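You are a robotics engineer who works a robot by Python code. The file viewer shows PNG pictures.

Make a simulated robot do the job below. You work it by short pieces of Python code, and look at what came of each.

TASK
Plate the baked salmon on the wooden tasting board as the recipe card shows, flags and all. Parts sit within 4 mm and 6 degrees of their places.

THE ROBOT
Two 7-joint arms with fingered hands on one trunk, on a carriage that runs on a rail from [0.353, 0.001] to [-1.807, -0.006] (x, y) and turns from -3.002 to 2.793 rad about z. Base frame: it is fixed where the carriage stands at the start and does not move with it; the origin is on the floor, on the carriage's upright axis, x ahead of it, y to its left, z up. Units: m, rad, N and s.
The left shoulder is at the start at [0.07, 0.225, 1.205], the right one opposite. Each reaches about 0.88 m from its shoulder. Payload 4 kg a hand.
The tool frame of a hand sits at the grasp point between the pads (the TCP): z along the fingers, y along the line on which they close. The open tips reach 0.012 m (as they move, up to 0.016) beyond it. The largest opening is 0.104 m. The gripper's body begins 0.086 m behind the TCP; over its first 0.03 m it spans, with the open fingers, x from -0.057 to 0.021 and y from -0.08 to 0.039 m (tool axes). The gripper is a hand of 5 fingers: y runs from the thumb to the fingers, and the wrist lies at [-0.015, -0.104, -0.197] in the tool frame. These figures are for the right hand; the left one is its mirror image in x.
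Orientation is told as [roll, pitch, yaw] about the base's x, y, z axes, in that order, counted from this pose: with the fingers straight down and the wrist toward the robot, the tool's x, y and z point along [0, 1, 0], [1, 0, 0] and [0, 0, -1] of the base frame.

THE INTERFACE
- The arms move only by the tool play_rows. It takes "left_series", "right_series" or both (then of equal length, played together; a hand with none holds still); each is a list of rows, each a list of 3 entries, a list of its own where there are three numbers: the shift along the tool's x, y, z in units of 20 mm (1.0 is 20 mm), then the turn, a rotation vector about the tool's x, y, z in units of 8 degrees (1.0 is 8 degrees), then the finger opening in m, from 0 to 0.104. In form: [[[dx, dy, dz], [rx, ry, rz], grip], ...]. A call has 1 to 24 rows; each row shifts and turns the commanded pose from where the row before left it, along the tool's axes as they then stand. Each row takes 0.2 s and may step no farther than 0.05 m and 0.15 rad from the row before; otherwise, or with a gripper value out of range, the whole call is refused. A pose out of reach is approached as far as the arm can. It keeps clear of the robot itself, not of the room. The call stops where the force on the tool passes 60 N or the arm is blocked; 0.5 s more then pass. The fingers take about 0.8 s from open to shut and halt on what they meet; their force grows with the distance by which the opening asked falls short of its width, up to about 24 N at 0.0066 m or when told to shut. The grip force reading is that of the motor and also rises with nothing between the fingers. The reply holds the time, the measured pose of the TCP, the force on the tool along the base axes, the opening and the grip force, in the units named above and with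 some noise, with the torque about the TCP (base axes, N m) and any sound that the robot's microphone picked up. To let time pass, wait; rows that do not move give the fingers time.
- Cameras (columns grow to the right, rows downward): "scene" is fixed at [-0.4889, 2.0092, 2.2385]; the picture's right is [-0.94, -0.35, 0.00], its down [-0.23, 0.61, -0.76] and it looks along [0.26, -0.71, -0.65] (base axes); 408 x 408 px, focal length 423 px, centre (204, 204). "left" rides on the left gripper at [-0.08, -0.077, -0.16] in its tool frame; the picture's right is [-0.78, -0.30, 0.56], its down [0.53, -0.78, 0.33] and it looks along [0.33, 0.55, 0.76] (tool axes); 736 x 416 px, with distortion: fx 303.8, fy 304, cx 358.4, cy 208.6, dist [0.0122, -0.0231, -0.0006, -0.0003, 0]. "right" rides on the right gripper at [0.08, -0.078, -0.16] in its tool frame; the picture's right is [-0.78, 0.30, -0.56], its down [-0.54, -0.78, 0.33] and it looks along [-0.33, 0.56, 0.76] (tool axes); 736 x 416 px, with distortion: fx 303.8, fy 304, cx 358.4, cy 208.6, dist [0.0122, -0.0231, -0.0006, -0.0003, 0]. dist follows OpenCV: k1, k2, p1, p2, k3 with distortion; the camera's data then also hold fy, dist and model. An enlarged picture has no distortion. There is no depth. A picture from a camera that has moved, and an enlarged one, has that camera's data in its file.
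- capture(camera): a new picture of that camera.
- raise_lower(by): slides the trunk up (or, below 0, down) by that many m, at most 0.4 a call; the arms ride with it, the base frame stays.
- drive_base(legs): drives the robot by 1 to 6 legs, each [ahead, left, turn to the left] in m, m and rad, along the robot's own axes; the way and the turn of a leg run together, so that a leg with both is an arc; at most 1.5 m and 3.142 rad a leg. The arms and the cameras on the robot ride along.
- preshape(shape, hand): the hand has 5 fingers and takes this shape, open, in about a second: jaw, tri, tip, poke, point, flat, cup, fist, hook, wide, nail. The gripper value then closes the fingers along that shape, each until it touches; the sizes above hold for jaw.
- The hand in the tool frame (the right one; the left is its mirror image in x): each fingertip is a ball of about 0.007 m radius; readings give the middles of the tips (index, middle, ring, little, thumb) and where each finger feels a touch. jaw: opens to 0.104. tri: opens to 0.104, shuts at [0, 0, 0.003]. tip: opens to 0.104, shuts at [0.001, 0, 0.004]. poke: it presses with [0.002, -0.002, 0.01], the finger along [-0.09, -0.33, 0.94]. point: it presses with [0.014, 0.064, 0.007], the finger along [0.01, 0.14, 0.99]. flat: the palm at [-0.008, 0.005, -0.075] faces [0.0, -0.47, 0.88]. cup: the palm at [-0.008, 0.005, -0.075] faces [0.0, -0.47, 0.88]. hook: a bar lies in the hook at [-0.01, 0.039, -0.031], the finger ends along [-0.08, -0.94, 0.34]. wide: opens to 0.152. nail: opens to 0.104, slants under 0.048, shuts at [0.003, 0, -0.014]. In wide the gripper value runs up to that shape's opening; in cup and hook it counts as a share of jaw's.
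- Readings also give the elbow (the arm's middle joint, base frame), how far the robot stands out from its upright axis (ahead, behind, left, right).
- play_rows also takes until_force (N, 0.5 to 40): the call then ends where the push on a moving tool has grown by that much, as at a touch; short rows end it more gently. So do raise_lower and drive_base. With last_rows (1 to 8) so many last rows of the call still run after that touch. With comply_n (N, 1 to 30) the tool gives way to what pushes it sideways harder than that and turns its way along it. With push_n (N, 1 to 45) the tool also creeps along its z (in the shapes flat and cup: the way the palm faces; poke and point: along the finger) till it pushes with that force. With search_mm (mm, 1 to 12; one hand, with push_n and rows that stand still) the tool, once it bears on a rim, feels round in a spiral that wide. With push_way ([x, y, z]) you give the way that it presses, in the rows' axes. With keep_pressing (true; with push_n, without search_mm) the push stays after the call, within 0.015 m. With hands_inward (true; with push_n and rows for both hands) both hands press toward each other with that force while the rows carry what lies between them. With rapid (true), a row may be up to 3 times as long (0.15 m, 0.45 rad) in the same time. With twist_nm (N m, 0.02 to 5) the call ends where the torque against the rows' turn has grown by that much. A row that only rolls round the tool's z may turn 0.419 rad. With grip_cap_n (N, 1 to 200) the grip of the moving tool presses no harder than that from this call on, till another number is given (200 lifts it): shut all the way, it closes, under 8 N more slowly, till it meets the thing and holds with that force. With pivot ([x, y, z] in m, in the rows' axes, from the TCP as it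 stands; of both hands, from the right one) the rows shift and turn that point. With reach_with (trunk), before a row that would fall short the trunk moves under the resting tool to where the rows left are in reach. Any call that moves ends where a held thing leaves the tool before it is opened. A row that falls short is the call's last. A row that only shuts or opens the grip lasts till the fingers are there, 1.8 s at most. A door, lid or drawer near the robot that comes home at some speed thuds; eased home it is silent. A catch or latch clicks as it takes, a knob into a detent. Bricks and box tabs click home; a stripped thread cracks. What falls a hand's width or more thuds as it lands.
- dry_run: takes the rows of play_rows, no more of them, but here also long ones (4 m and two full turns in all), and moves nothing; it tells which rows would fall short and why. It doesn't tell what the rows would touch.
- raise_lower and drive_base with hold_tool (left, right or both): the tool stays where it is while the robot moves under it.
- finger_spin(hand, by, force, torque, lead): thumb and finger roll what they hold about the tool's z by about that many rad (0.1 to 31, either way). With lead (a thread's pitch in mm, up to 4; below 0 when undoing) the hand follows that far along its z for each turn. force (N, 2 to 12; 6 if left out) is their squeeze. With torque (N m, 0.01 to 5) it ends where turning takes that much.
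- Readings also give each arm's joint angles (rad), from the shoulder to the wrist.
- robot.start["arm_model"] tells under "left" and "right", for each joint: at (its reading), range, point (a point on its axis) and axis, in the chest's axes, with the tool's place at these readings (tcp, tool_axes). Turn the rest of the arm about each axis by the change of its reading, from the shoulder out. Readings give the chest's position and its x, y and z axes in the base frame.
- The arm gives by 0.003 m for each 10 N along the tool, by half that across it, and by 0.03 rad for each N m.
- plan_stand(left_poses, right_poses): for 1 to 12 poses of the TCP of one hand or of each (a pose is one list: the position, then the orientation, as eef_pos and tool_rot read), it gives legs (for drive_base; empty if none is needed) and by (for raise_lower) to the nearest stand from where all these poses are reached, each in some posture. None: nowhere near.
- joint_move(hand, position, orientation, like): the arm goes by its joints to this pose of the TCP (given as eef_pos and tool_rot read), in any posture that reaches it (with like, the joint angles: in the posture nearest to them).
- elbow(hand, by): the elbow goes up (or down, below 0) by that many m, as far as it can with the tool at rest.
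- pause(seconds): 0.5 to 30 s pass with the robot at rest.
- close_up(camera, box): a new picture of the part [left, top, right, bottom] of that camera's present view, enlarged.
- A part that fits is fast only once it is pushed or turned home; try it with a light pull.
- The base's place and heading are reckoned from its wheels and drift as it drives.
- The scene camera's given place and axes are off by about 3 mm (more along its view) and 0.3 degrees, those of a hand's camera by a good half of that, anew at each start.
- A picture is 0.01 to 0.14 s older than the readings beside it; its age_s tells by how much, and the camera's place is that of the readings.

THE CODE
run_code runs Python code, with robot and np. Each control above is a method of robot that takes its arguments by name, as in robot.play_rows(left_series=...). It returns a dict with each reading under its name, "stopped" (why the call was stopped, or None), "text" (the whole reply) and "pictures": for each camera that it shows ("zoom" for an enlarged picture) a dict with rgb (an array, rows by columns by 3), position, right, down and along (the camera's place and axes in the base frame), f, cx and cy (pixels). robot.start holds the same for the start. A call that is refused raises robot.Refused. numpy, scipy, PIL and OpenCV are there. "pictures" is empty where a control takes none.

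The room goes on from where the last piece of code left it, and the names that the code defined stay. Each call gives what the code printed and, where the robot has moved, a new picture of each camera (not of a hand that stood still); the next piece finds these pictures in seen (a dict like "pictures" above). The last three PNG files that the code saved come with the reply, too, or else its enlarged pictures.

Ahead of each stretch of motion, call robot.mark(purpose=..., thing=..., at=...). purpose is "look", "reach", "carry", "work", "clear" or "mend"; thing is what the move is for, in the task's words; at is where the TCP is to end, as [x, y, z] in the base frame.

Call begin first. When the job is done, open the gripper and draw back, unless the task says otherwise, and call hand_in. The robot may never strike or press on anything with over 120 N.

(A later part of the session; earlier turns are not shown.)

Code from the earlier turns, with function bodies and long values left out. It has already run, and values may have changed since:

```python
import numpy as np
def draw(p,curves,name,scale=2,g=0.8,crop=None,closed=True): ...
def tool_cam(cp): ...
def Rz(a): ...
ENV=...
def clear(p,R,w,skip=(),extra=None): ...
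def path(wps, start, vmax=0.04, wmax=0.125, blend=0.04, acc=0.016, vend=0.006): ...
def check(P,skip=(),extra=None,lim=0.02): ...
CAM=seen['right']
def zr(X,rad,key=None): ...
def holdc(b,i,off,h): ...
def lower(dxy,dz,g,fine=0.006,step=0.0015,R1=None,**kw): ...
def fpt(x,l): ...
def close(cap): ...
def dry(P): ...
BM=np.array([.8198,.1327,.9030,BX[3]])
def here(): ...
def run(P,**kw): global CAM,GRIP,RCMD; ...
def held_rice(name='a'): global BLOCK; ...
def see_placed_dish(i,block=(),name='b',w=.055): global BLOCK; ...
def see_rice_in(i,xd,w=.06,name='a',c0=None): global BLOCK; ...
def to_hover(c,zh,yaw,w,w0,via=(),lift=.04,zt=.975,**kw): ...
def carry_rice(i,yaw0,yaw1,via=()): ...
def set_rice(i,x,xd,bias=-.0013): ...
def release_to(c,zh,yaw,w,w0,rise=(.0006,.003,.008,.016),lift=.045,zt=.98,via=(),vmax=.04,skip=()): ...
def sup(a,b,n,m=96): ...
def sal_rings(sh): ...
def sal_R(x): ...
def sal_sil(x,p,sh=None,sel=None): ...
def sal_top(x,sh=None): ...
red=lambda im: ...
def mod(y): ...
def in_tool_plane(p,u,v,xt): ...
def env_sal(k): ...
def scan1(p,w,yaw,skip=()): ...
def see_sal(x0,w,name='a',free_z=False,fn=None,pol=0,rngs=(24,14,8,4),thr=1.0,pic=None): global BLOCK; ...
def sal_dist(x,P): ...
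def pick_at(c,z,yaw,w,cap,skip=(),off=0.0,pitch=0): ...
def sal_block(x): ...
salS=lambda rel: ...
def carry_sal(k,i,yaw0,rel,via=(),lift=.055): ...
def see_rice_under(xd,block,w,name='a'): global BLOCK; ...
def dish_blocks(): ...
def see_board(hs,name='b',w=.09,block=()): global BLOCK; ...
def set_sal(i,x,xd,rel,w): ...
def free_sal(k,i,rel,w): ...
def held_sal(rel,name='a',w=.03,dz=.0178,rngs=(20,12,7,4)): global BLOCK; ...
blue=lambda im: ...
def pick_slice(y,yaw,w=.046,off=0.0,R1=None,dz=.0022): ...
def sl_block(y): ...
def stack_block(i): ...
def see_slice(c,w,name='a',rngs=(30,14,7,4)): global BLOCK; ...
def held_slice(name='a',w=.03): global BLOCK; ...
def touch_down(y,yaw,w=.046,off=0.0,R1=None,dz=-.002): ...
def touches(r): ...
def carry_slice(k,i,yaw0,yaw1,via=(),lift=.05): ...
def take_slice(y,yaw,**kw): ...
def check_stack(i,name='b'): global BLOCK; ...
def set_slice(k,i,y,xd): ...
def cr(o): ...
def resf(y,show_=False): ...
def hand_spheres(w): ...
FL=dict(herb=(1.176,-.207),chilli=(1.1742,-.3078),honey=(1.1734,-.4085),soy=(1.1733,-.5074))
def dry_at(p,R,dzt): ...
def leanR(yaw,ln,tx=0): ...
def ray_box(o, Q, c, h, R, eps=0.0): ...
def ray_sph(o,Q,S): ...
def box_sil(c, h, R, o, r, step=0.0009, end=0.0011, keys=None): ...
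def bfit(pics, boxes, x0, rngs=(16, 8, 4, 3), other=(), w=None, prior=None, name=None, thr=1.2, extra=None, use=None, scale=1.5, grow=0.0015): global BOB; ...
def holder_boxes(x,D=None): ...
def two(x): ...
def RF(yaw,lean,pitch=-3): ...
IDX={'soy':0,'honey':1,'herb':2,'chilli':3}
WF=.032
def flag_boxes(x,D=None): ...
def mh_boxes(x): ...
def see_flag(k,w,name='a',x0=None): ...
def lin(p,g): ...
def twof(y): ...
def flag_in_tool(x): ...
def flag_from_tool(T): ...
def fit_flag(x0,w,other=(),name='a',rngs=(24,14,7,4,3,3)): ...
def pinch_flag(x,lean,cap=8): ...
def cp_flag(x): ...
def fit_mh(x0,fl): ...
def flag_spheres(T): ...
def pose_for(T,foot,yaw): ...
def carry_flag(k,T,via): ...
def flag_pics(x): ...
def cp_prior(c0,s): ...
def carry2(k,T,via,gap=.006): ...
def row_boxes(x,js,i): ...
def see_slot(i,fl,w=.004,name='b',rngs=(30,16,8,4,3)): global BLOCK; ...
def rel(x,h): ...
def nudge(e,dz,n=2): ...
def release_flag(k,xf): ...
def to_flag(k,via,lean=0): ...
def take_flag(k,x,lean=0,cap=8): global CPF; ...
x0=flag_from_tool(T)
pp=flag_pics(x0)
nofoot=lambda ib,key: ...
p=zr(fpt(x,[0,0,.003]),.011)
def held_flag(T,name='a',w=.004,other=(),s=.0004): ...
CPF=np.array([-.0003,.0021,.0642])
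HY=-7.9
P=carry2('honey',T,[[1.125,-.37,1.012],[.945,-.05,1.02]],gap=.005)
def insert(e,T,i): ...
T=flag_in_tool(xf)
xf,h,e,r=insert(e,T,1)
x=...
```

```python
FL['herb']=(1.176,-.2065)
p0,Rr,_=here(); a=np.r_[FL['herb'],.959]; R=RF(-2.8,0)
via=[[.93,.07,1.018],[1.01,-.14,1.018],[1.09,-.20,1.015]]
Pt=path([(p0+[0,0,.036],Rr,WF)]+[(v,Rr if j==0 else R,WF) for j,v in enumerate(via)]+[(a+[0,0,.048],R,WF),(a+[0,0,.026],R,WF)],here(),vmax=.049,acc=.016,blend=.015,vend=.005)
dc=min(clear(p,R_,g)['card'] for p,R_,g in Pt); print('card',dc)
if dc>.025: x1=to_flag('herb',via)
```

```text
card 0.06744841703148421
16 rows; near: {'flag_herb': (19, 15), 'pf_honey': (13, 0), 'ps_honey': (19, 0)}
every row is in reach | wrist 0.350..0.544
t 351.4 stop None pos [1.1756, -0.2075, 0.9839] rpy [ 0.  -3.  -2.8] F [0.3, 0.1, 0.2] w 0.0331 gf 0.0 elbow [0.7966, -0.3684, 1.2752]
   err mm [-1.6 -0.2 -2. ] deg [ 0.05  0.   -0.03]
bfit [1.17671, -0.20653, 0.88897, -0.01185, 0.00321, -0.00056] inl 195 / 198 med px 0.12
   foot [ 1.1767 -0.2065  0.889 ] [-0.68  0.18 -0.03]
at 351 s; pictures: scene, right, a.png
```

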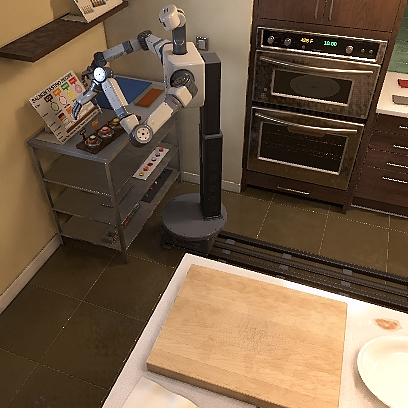

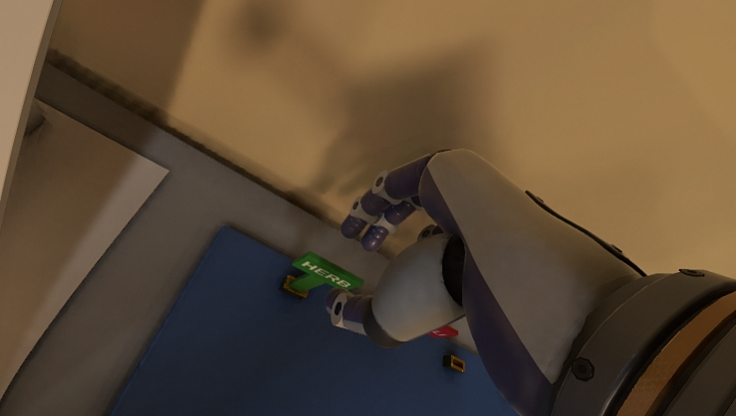

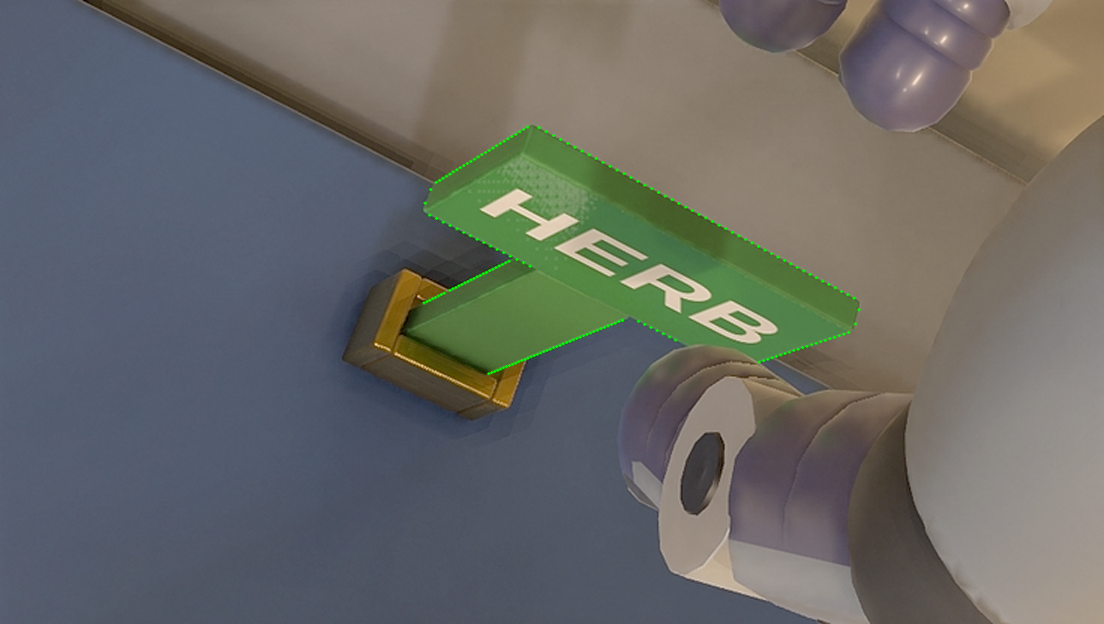

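```python
def pinch2(k,x,lean=0,cap=8):
    global CPF
    R=RF(np.degrees(x[3])-1.6,lean); q=fpt(x,[0,0,.066])-R@[0,-.001,.0035]; p0=here()[0]
    lower((q-p0)[:2],q[2]-p0[2],WF,R1=R,fine=.003,step=.003)
    p=zr(fpt(x,[0,0,.045]),.036); x=bfit(p,flag_boxes,x,rngs=(30,16,8,4,3,3),w=WF,other=mh_boxes(x),prior=[.01,.01,.001,.2,.2,.2])
    c=cp_flag(x); print('   cp before closing',c); CPF=np.r_[-.0003,c[1],c[2]-.0005]; T=flag_in_tool(x)
    r=close(cap)
    if len(touches(r))<3: return None
    x=held_flag(T,other=mh_boxes(x),name='c'); return flag_in_tool(x)
def carry3(k,T,via,gap=.006):
    i=IDX[k]; h=holdc(BM,i,.07,.016); q,R=pose_for(T,h+[0,0,gap],HY)
    for e in('flag_','stem_'): ENV.pop(e+k,None)
    p0,Rr,_=here(); P=[(p0+[0,0,z],Rr,0) for z in(.003,.009,.017,.027)]
    P+=path([(p0+[0,0,.045],Rr,0)]+[(v,Rr if j==0 else R,0) for j,v in enumerate(via)]+[(q+[0,0,.022],R,0),(q,R,0)],P[-1],vmax=.042,acc=.014,wmax=.12,blend=.015,vend=.004)
    check([(a,b,.004) for a,b,g in P],extra=flag_spheres(T),skip=('mh_'+k,))
    print('card',min(clear(p,R_,.004,extra=flag_spheres(T))['card'] for p,R_,g in P))
    if len(P)>24 or not dry(P): return None
    robot.mark(purpose='carry',thing=k+' flag',at=(q-[0,0,.016+gap]).tolist()); return run(P)
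T=pinch2('herb',x1)
if T is not None:
    r=carry3('herb',T,[[1.09,-.195,1.012],[.99,-.13,1.018]])
    if r is not None and not r['stopped']: xf=held_flag(T); h=see_slot(2,xf); e=rel(xf,h)
```

```text
t 352.9 stop None pos [1.1781, -0.205, 0.9613] rpy [ 0.1 -3.  -2.4] F [0.7, -1.3, -0.6] w 0.0331 gf 0.0 elbow [0.7996, -0.3601, 1.2657]
   err mm [0.6 0.8 2.6] deg [ 0.16 -0.11 -0.14]
bfit [1.17723, -0.20591, 0.89015, -0.01243, 0.00128, 0.00075] inl 204 / 206 med px 0.12
   cp before closing [-0.      0.0003  0.0674]
t 354.6 stop None pos [1.1782, -0.2054, 0.9615] rpy [ 0.1 -3.  -2.4] F [0.1, 0.4, -0.3] w 0.0001 gf 7.8 elbow [0.7996, -0.3601, 1.2657]
    right_mean force: [0.18, 0.12, 0.01]
    right_fingertips: [[0.0081, 0.0076, 0.0041], [-0.0092, 0.0048, 0.0039], [-0.025, -0.0066, -0.0566], [-0.0359, -0.0081, -0.0632], [-0.0006, -0.0093, 0.0028]]
    right_touch: [[0.0087, 0.0012, 0.0032], [-0.008, 0.0002, 0.0039], -, -, [-0.0001, -0.0025, 0.0034]]
bfit [1.17682, -0.20625, 0.89057, -0.11447, 0.00678, -0.00629] inl 203 / 207 med px 0.28
   cp [ 0.     -0.0002  0.067 ] yaw,lean [-6.56  0.39 -0.36]
19 rows; near: {'table': (11, 0), 'board': (18, 18), 'mat': (3, 0), 'h3': (3, 18), 'W3': (18, 18)}
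card 0.05699526410494473
every row is in reach | wrist 0.315..0.552
t 358.8 stop None pos [0.8817, 0.0677, 0.9949] rpy [ 0.3 -3.6 -3.6] F [-0.5, 0.3, 0.2] w 0.0002 gf 8.3 elbow [0.8479, -0.2453, 1.2249]
    right_touch: [[0.0089, 0.0012, 0.0026], [-0.008, 0.0006, 0.0046], -, -, [0.0008, -0.0048, 0.0037]]
   err mm [-0.2  0.2 -0.3] deg [-0.21  0.02  0.12]
bfit [0.88085, 0.06963, 0.92382, -0.1683, 0.01829, 0.01564] inl 234 / 241 med px 0.26
   cp [-0.0006 -0.      0.0679] yaw,lean [-9.64  1.05  0.9 ]
fit [0.8119 0.0785 0.9222] inl 76 / 76 of 120 med px 0.25
bfit [0.88098, 0.06844, 0.92039, -0.14033] inl 84 / 85 med px 0.16
   slot - dish [ 0.0698 -0.0005 -0.0018]
   foot - slot mm [-0.29  1.16  3.42] yaw -1.6 lean [1.05 0.9 ]
at 359 s; pictures: scene, right, c.png, a.png, b.png
```

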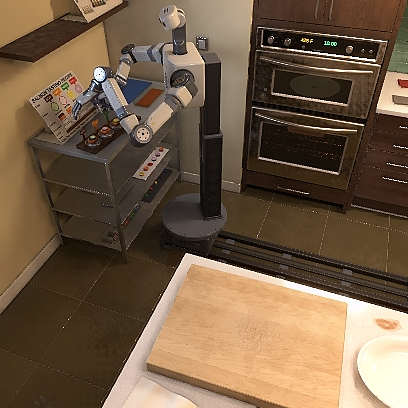

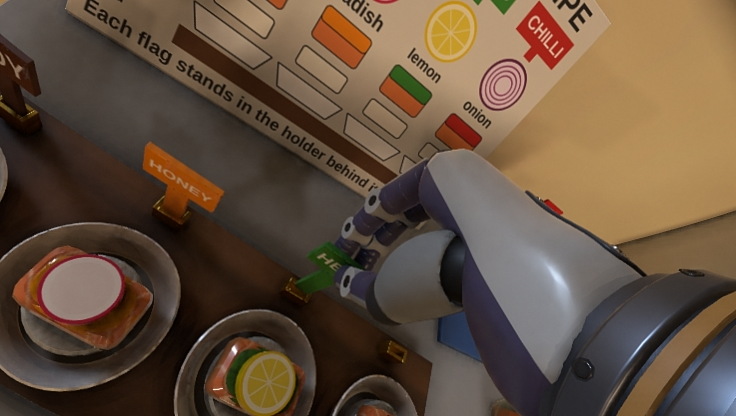

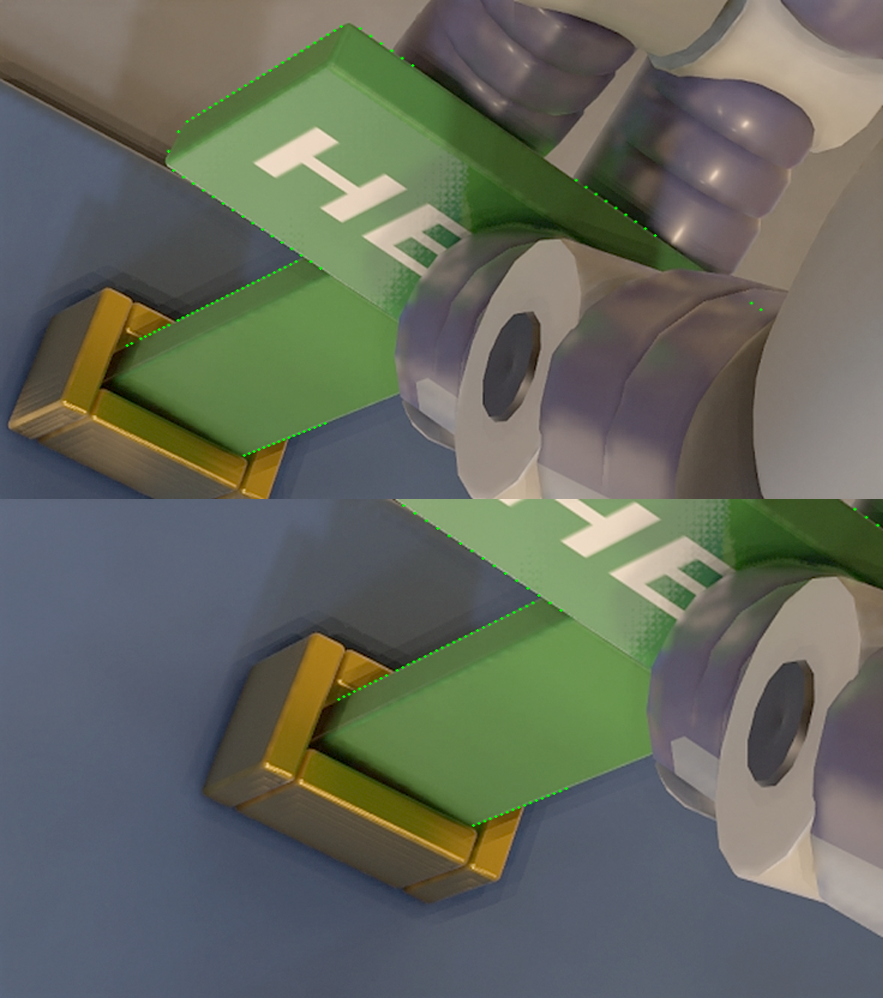

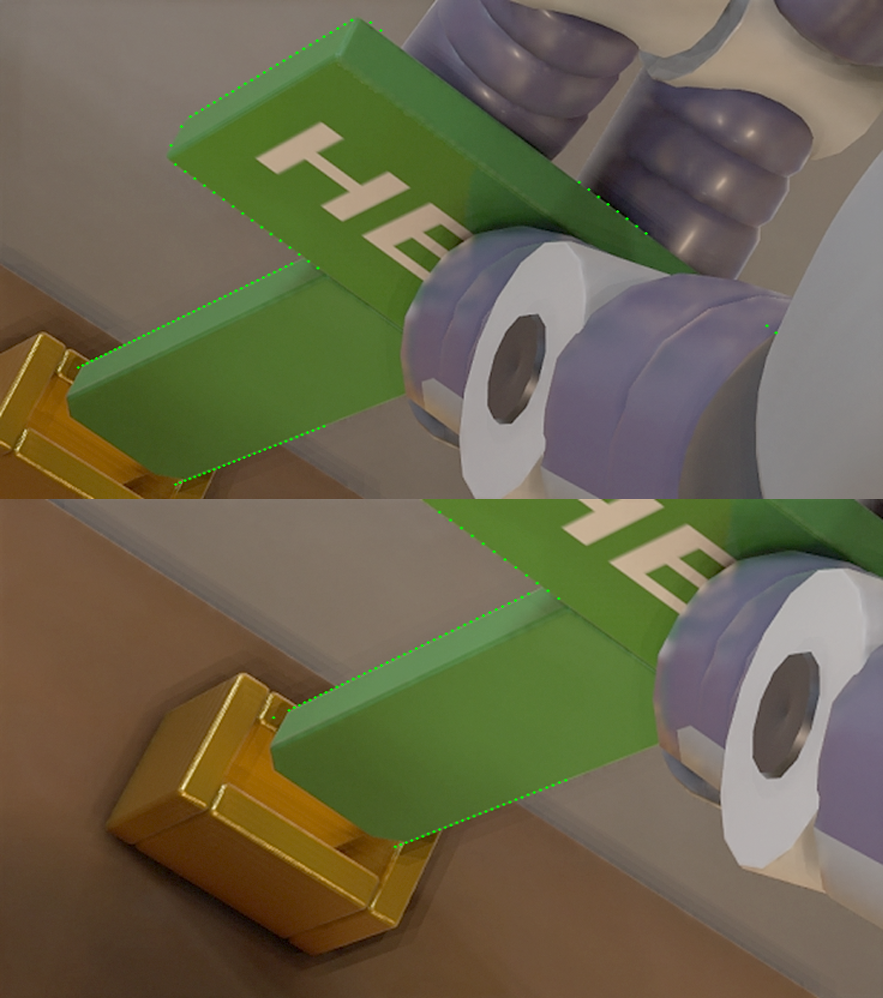

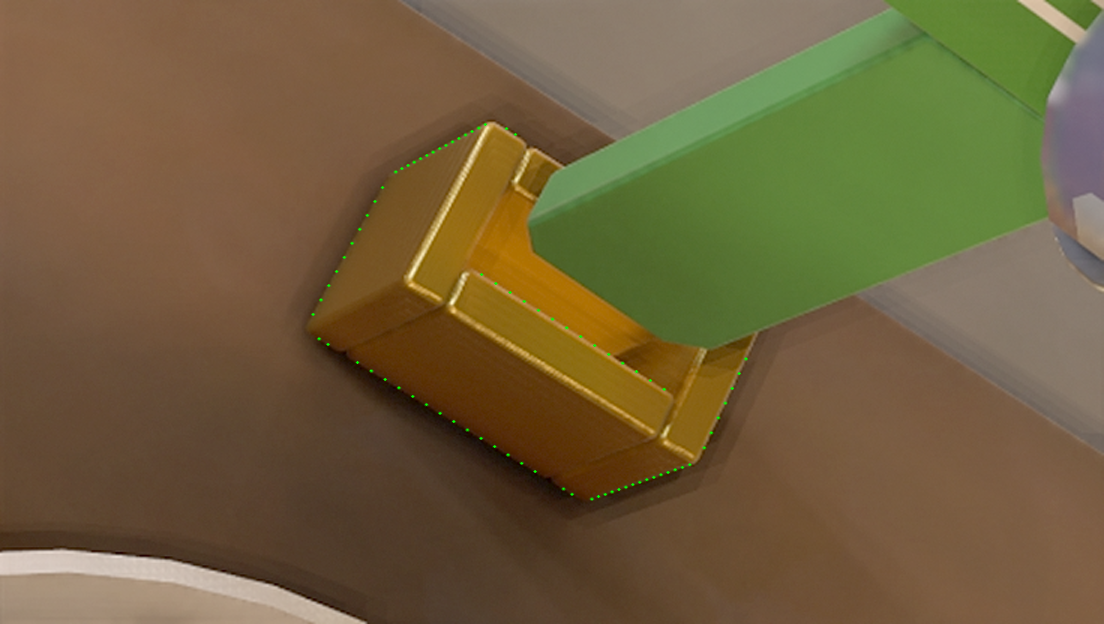

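```python
def ray_sph(o,Q,S):
    D=Q-o; L=np.linalg.norm(D,axis=1); U=D/L[:,None]; m=np.zeros(len(Q),bool)
    for c in S:
        v=c[:3]-o; t=U@v; d=np.sqrt(np.maximum(v@v-t*t,0)); m|=(d<c[3])&(t<L-.002)&(t>0.03)
    return m
xf=held_flag(flag_in_tool(xf)); print([(b[0],b[1],b[2],b[3],b[4]) for b in BOB if b[3]>5]); e=rel(xf,h)
xq=held_flag(flag_in_tool(xf),s=1,name=None); rel(xq,h)
```

```text
bfit [0.88109, 0.06938, 0.92411, -0.16603, 0.01101, 0.01093] inl 256 / 269 med px 0.17
   cp [-0.0004 -0.0001  0.0676] yaw,lean [-9.51  0.63  0.63]
[(0, 0, (2, -1, -1), 31, -1.05), (0, 0, (2, 1, 1), 43, -0.02), (0, 1, (1, -1, -1), 16, 0.06), (0, 1, (1, 1, 1), 37, 0.05), (0, 1, (2, 1, 1), 26, 0.1), (1, 0, (2, -1, -1), 31, -1.0), (1, 0, (2, 1, 1), 43, -0.17), (1, 1, (1, -1, -1), 13, -0.02)]
   foot - slot mm [-0.03  0.95  3.71] yaw -1.47 lean [0.63 0.63]
bfit [0.88113, 0.06935, 0.92384, -0.16566, 0.0128, 0.0119] inl 246 / 270 med px 0.15
   cp [-0.0006 -0.      0.0679] yaw,lean [-9.49  0.73  0.68]
   foot - slot mm [0.02 0.93 3.45] yaw -1.45 lean [0.73 0.68]
at 359 s; pictures: a.png
```

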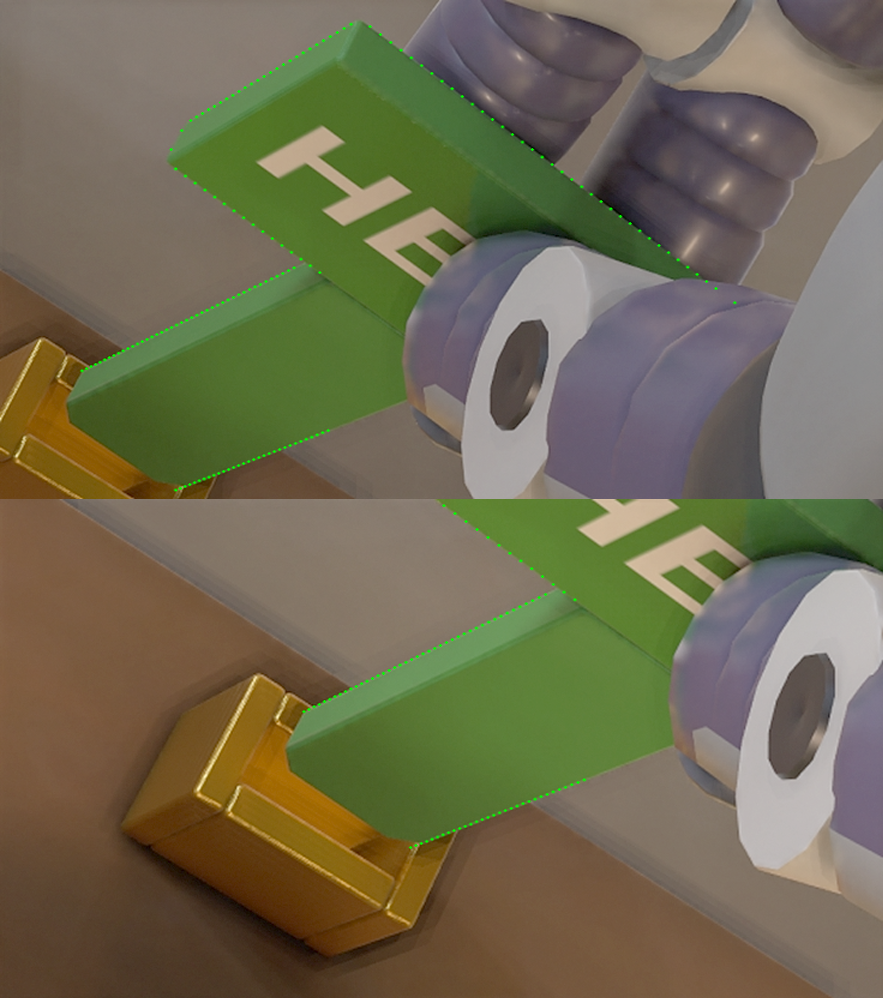

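```python
def insert(xf,h,i):
    T=flag_in_tool(xf); p0,Rr,_=here(); tp,Rc=tool_cam(CAM); gap=xf[2]-h[2]
    q,R=pose_for(T,h[:3],np.degrees(h[3]) *.5+HY*.5); R=(R@Rc.T)@Rr          # pose with the foot at the slot's mouth
    zs=[min(.0018,gap-.0003),0,-.0015,-.003,-.0045,-.007,-.010,-.0125,-.0142,-.0158,-.0174]
    r=run([(q+[0,0,z],R,0) for z in zs],until_force=2.5); print('   went down',p0[2]-here()[0][2])
    x0=flag_from_tool(T); h=see_slot(i,x0); x=held_flag(T,other=holder_boxes(h)); return x,h,rel(x,h),r
CPF=np.array([-.0003,0,.0675])
xf,h,e,r=insert(xf,h,2)
if e[2]<-.0148 and np.abs(e[:2]).max()<.0013: x=release_flag('herb',xf)
```

```text
t 360.3 stop stopped in row 5 (right hand): the force on the tool changed by as much as  pos [0.8816, 0.0677, 0.9904] rpy [-0.2 -4.2 -2.3] F [0.3, 0.5, -0.1] w 0.0006 gf 8.5 elbow [0.8491, -0.2469, 1.2225]
    right_touch: [[0.0085, 0.0004, 0.0036], [-0.0082, 0.0, 0.0043], -, -, [-0.0005, -0.0038, 0.003]]
   err mm [ 1.5 -0.4 15.7] deg [ 0.07 -0.23 -0.14]
   went down 0.005421256060287427
fit [0.8128 0.0775 0.9211] inl 75 / 75 of 120 med px 0.02
bfit [0.8818, 0.06741, 0.91925, -0.13818] inl 85 / 86 med px 0.27
   slot - dish [ 0.0698 -0.0005 -0.0018]
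bfit [0.8825, 0.06803, 0.91864, -0.14523, 0.00025, 8e-05] inl 262 / 269 med px 0.14
   cp [-0.0005 -0.0001  0.0677] yaw,lean [-8.32  0.01  0.  ]
   foot - slot mm [ 0.6   0.71 -0.61] yaw -0.4 lean [0.01 0.  ]
at 360 s; pictures: scene, right, b.png, a.png
```

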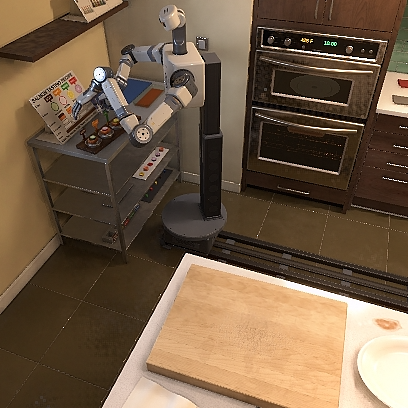

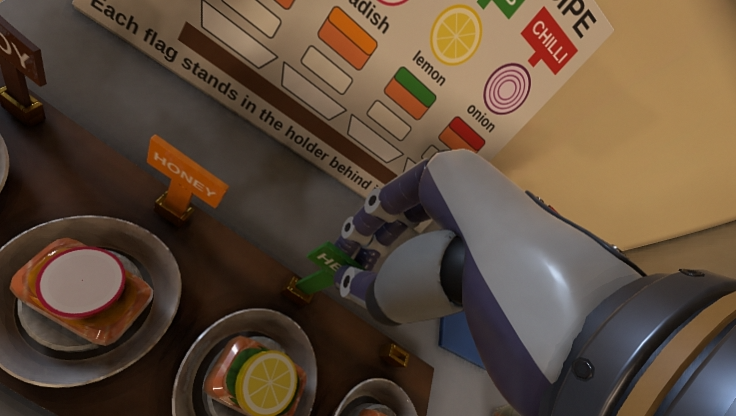

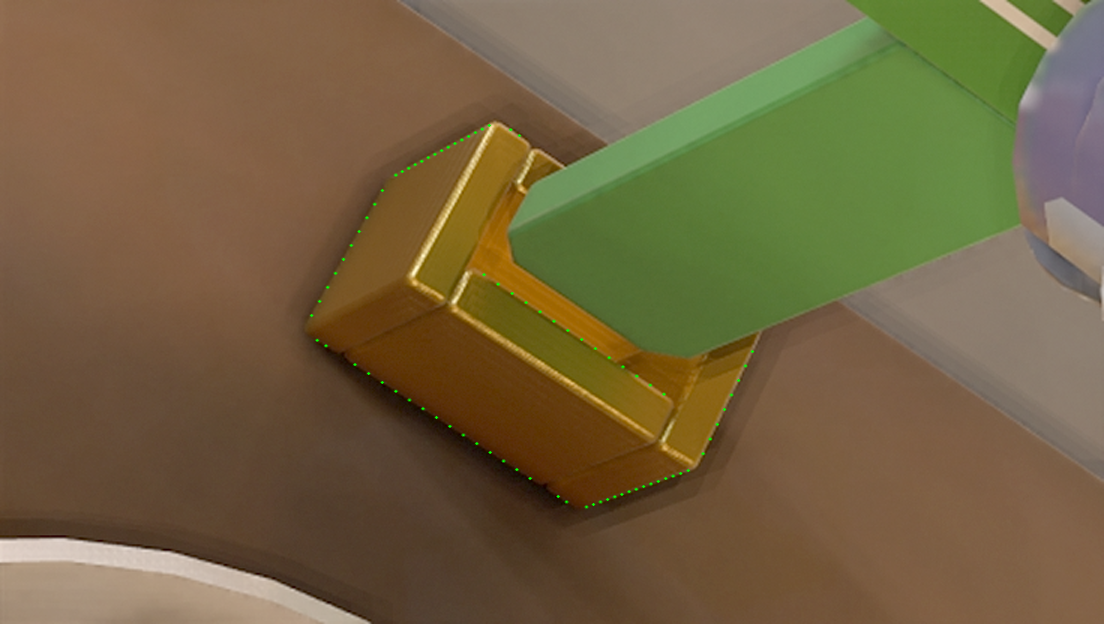

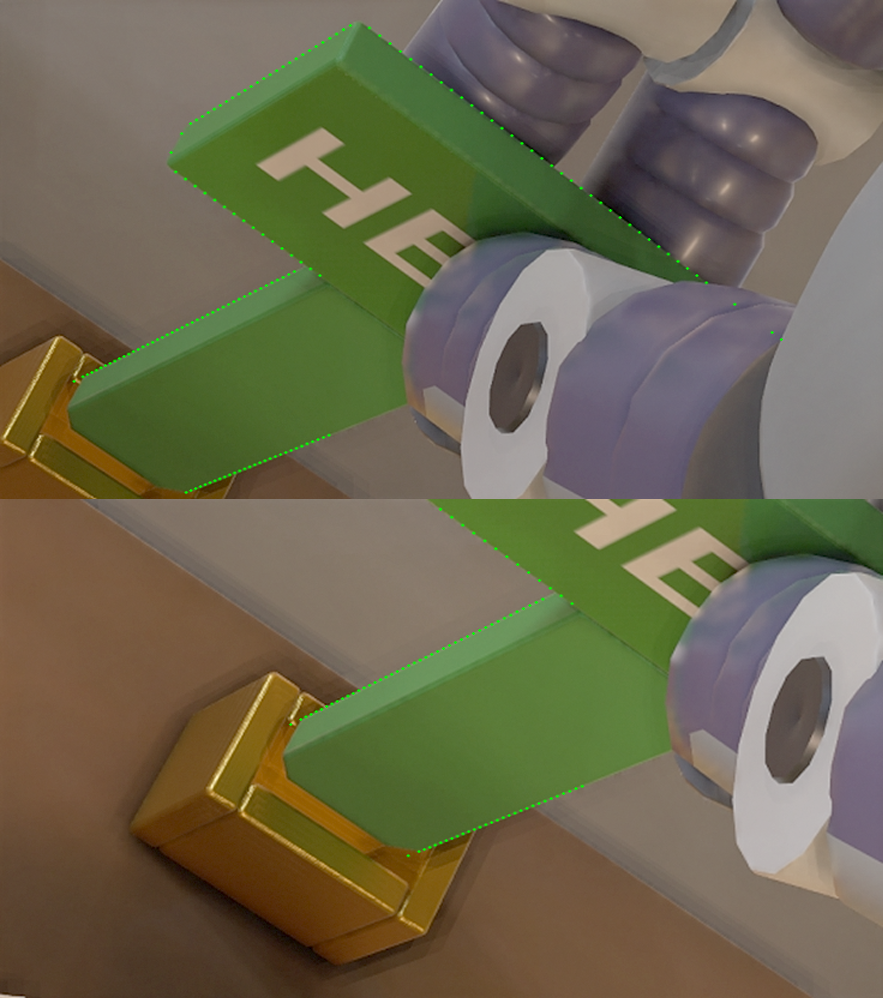

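```python
T=flag_in_tool(xf); p0,Rr,_=here(); d=-(Rz(HY)@[.0005,.00085,0])
zs=[.0005,.0002,-.001,-.0025,-.004,-.007,-.010,-.0125,-.0142,-.0158,-.0172]
r=run([(p0+d*(1 if j else .6)+[0,0,z],Rr,0) for j,z in enumerate(zs)],until_force=2.5); print('   went down',p0[2]-here()[0][2])
x0=flag_from_tool(T); h=see_slot(2,x0); xf=held_flag(T,other=holder_boxes(h)); e=rel(xf,h)
if e[2]<-.0148 and np.abs(e[:2]).max()<.0013: x=release_flag('herb',xf)
```

```text
t 362.9 stop None pos [0.8816, 0.0663, 0.9752] rpy [-0.1 -4.3 -2.3] F [-0.5, 1.3, 2.3] w 0.0 gf 7.5 elbow [0.8476, -0.2516, 1.2161]
    right_touch: [[0.0089, 0.0017, 0.004], [-0.0081, 0.0001, 0.0038], -, -, [0.0003, -0.0031, 0.0021]]
   err mm [ 0.1 -0.5  1.7] deg [ 0.18 -0.12 -0.12]
   went down 0.015455589840994488
fit [0.8128 0.0782 0.9212] inl 74 / 75 of 120 med px 0.03
bfit [0.88176, 0.06821, 0.91935, -0.14063] inl 87 / 89 med px 0.20
   slot - dish [ 0.0697 -0.0004 -0.0018]
bfit [0.88166, 0.06785, 0.90343, -0.14717, 0.00626, 0.01332] inl 212 / 215 med px 0.18
   cp [-0.0004 -0.0002  0.0674] yaw,lean [-8.43  0.36  0.76]
   foot - slot mm [ -0.05  -0.37 -15.93] yaw -0.38 lean [0.36 0.76]
t 364.4 stop None pos [0.8829, 0.0663, 0.9732] rpy [-0.2 -4.3 -2.3] F [0.3, -0.2, -0.7] w 0.0315 gf 0.0 elbow [0.8468, -0.2479, 1.2145]
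    right_mean force: [0.13, 0.08, 0.83]
    right_fingertips: [[0.009, 0.0232, 0.0038], [-0.0077, 0.0234, 0.004], [-0.0262, -0.0066, -0.0557], [-0.0375, -0.0084, -0.0635], [-0.0002, -0.0232, 0.0031]]
fit [0.8122 0.0772 0.9212] inl 75 / 75 of 120 med px 0.02
bfit [0.88128, 0.06729, 0.91939, -0.13773] inl 85 / 87 med px 0.18
   slot - dish [ 0.0698 -0.0003 -0.0018]
bfit [0.88129, 0.06664, 0.90315, -0.14126, 0.00104, -0.00217] inl 198 / 199 med px 0.08
   foot - slot mm [  0.1   -0.64 -16.25] yaw -0.2 lean [ 0.06 -0.12]
at 364 s; pictures: scene, right, b.png, a.png
```

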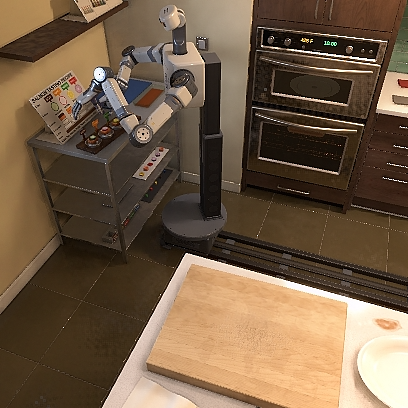

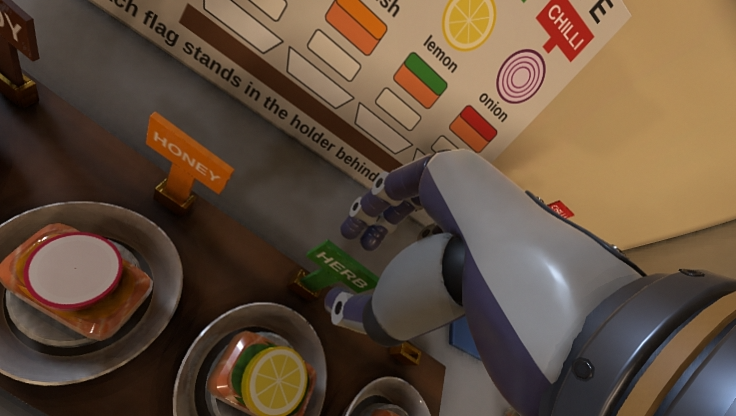

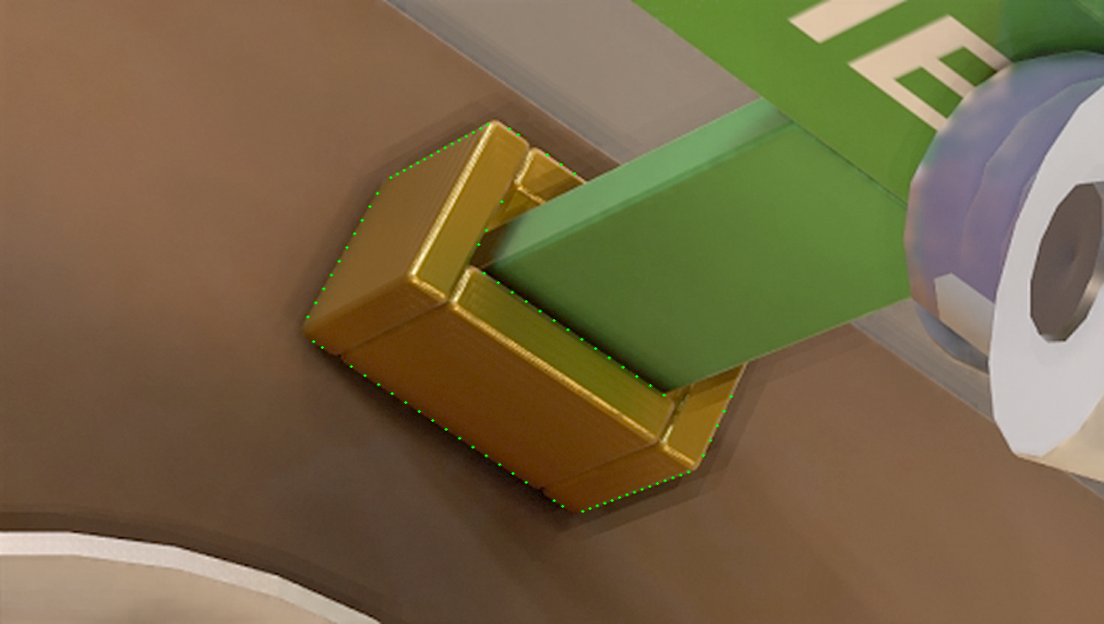

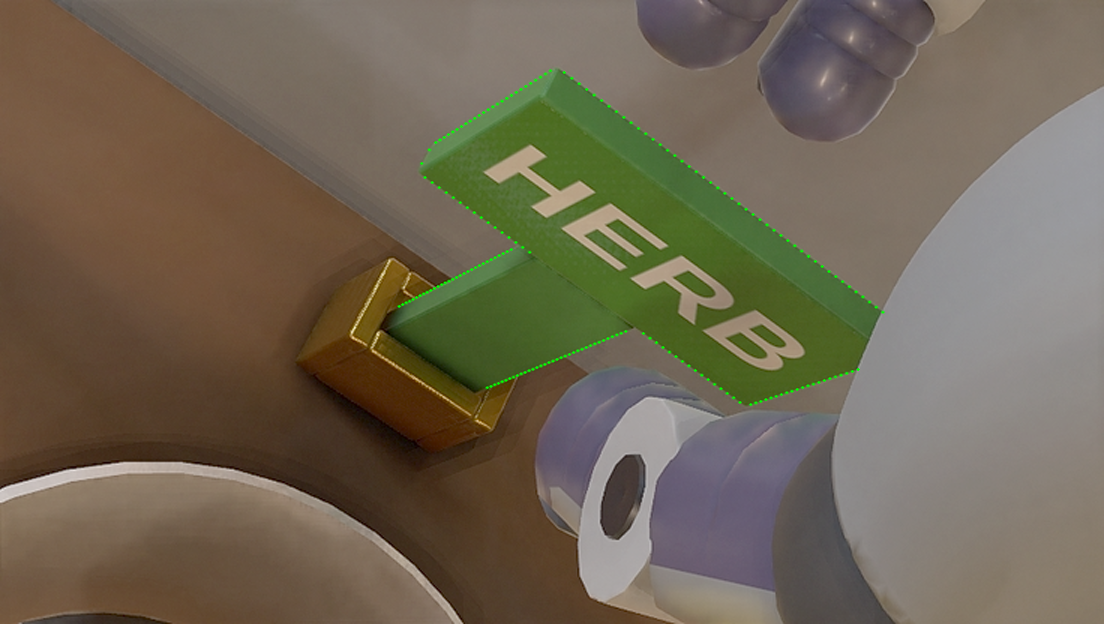

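```python
FL['chilli']=(1.1752,-.3066)
via=[[.92,-.02,1.018],[1.02,-.20,1.018]]
x1=to_flag('chilli',via,lean=4)
```

```text
15 rows; near: {'flag_chilli': (18, 14), 'pf_herb': (12, 0)}
every row is in reach | wrist 0.307..0.562
t 367.8 stop None pos [1.173, -0.3043, 0.9849] rpy [-3.8 -2.9 -2.4] F [-0.2, -0.4, -0.7] w 0.0315 gf 0.0 elbow [0.7703, -0.3915, 1.2827]
   err mm [-1.9  0.1 -0.4] deg [0.23 0.22 0.25]
bfit [1.17561, -0.30706, 0.88954, -0.01143, 0.00058, -0.00032] inl 195 / 199 med px 0.09
   foot [ 1.1756 -0.3071  0.8895] [-0.66  0.03 -0.02]
at 368 s; pictures: scene, right, a.png
```

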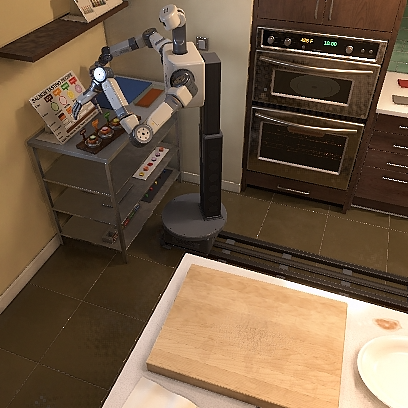

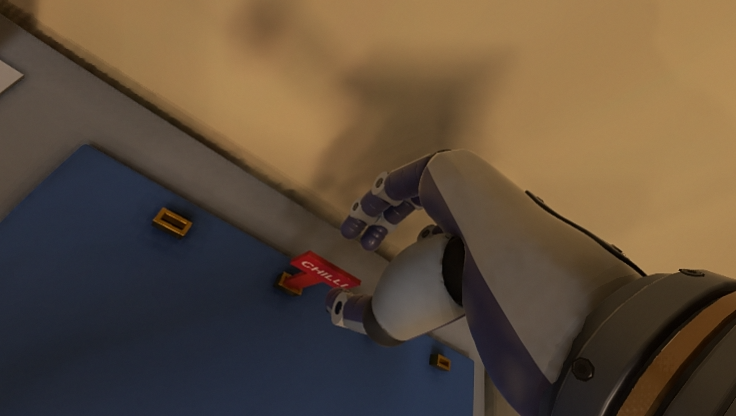

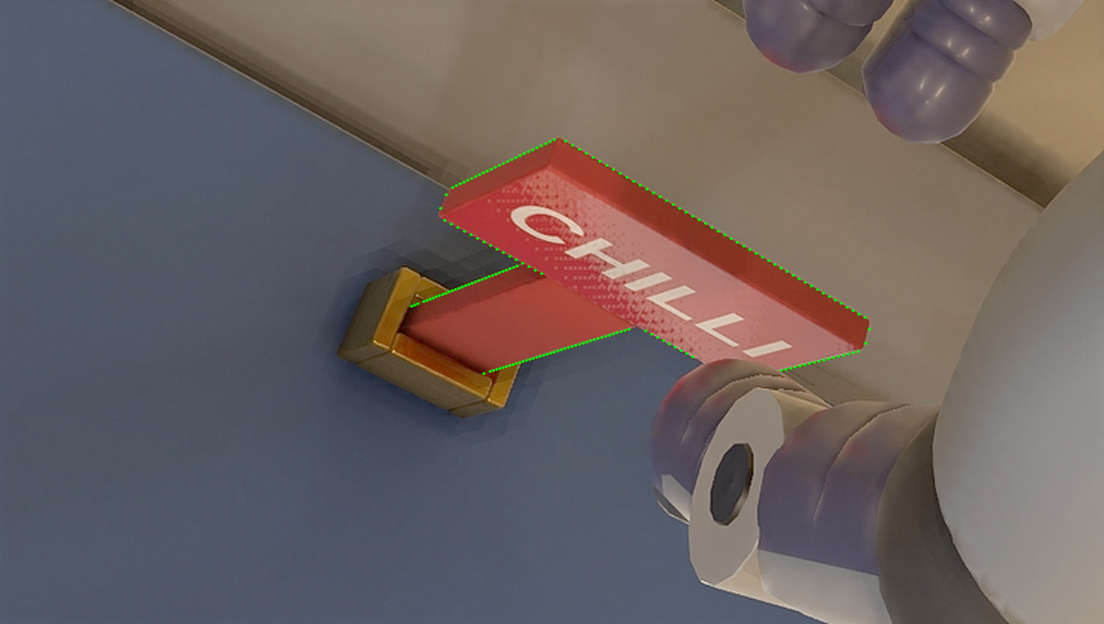

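```python
T=pinch2('chilli',x1,lean=4)
if T is not None:
    r=carry3('chilli',T,[[1.10,-.265,1.012],[.97,-.14,1.018]])
    if r is not None and not r['stopped']: xf=held_flag(T); h=see_slot(3,xf); e=rel(xf,h)
```

```text
t 369.4 stop None pos [1.1778, -0.3052, 0.9604] rpy [-4.4 -3.1 -2.4] F [0.1, 0.3, -1.1] w 0.0315 gf 0.0 elbow [0.7793, -0.3855, 1.2756]
   err mm [0.5 1.4 0.5] deg [-0.43  0.12 -0.27]
bfit [1.17496, -0.30556, 0.89038, -0.01084, 0.0035, -0.00121] inl 201 / 204 med px 0.11
   cp before closing [ 0.0007 -0.0002  0.0657]
t 371.4 stop None pos [1.1778, -0.3051, 0.9607] rpy [-4.4 -2.9 -2.4] F [-0.8, 0.6, -0.4] w 0.0 gf 8.1 elbow [0.7793, -0.3855, 1.2756]
    right_mean force: [0.07, -0.13, 0.02]
    right_fingertips: [[0.0091, 0.0042, 0.0043], [-0.008, 0.005, 0.0041], [-0.0251, -0.0077, -0.0597], [-0.0361, -0.0078, -0.065], [0.0005, -0.0084, 0.0033]]
    right_touch: [[0.0093, 0.0002, 0.0038], [-0.009, 0.0004, 0.004], -, -, [0.0002, -0.0044, 0.004]]
bfit [1.17406, -0.30582, 0.89129, -0.00042, 0.01941, -0.00962] inl 223 / 235 med px 0.31
   cp [ 0.0007 -0.0003  0.0652] yaw,lean [-0.02  1.11 -0.55]
19 rows; near: {'table': (11, 0), 'board': (17, 18), 'mat': (4, 0), 'h4': (3, 18), 'W4': (18, 18)}
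card 0.09859774738369192
every row is in reach | wrist 0.271..0.570
t 375.7 stop None pos [0.8698, -0.0406, 0.9946] rpy [ -4.   -4.1 -10.1] F [0.9, 1.1, -0.9] w 0.0 gf 7.9 elbow [0.8179, -0.3282, 1.2476]
    right_touch: [[0.009, 0.0001, 0.004], [-0.0071, 0.0, 0.0042], -, -, [0.0008, -0.0041, 0.0046]]
   err mm [ 2.2 -0.5 -0.6] deg [-0.15 -0.1   0.11]
bfit [0.8686, -0.03973, 0.92424, -0.15303, -2e-05, 0.01356] inl 270 / 277 med px 0.26
   cp [ 0.0005 -0.0006  0.0654] yaw,lean [-8.77 -0.    0.78]
fit [ 0.7973 -0.032   0.9212] inl 72 / 72 of 120 med px 0.02
bfit [0.86619, -0.04142, 0.91942, -0.13702] inl 82 / 86 med px 0.15
   slot - dish [ 0.0695  0.0001 -0.0018]
   foot - slot mm [2.16 2.   4.81] yaw -0.92 lean [-0.    0.78]
at 376 s; pictures: scene, right, c.png, a.png, b.png
```

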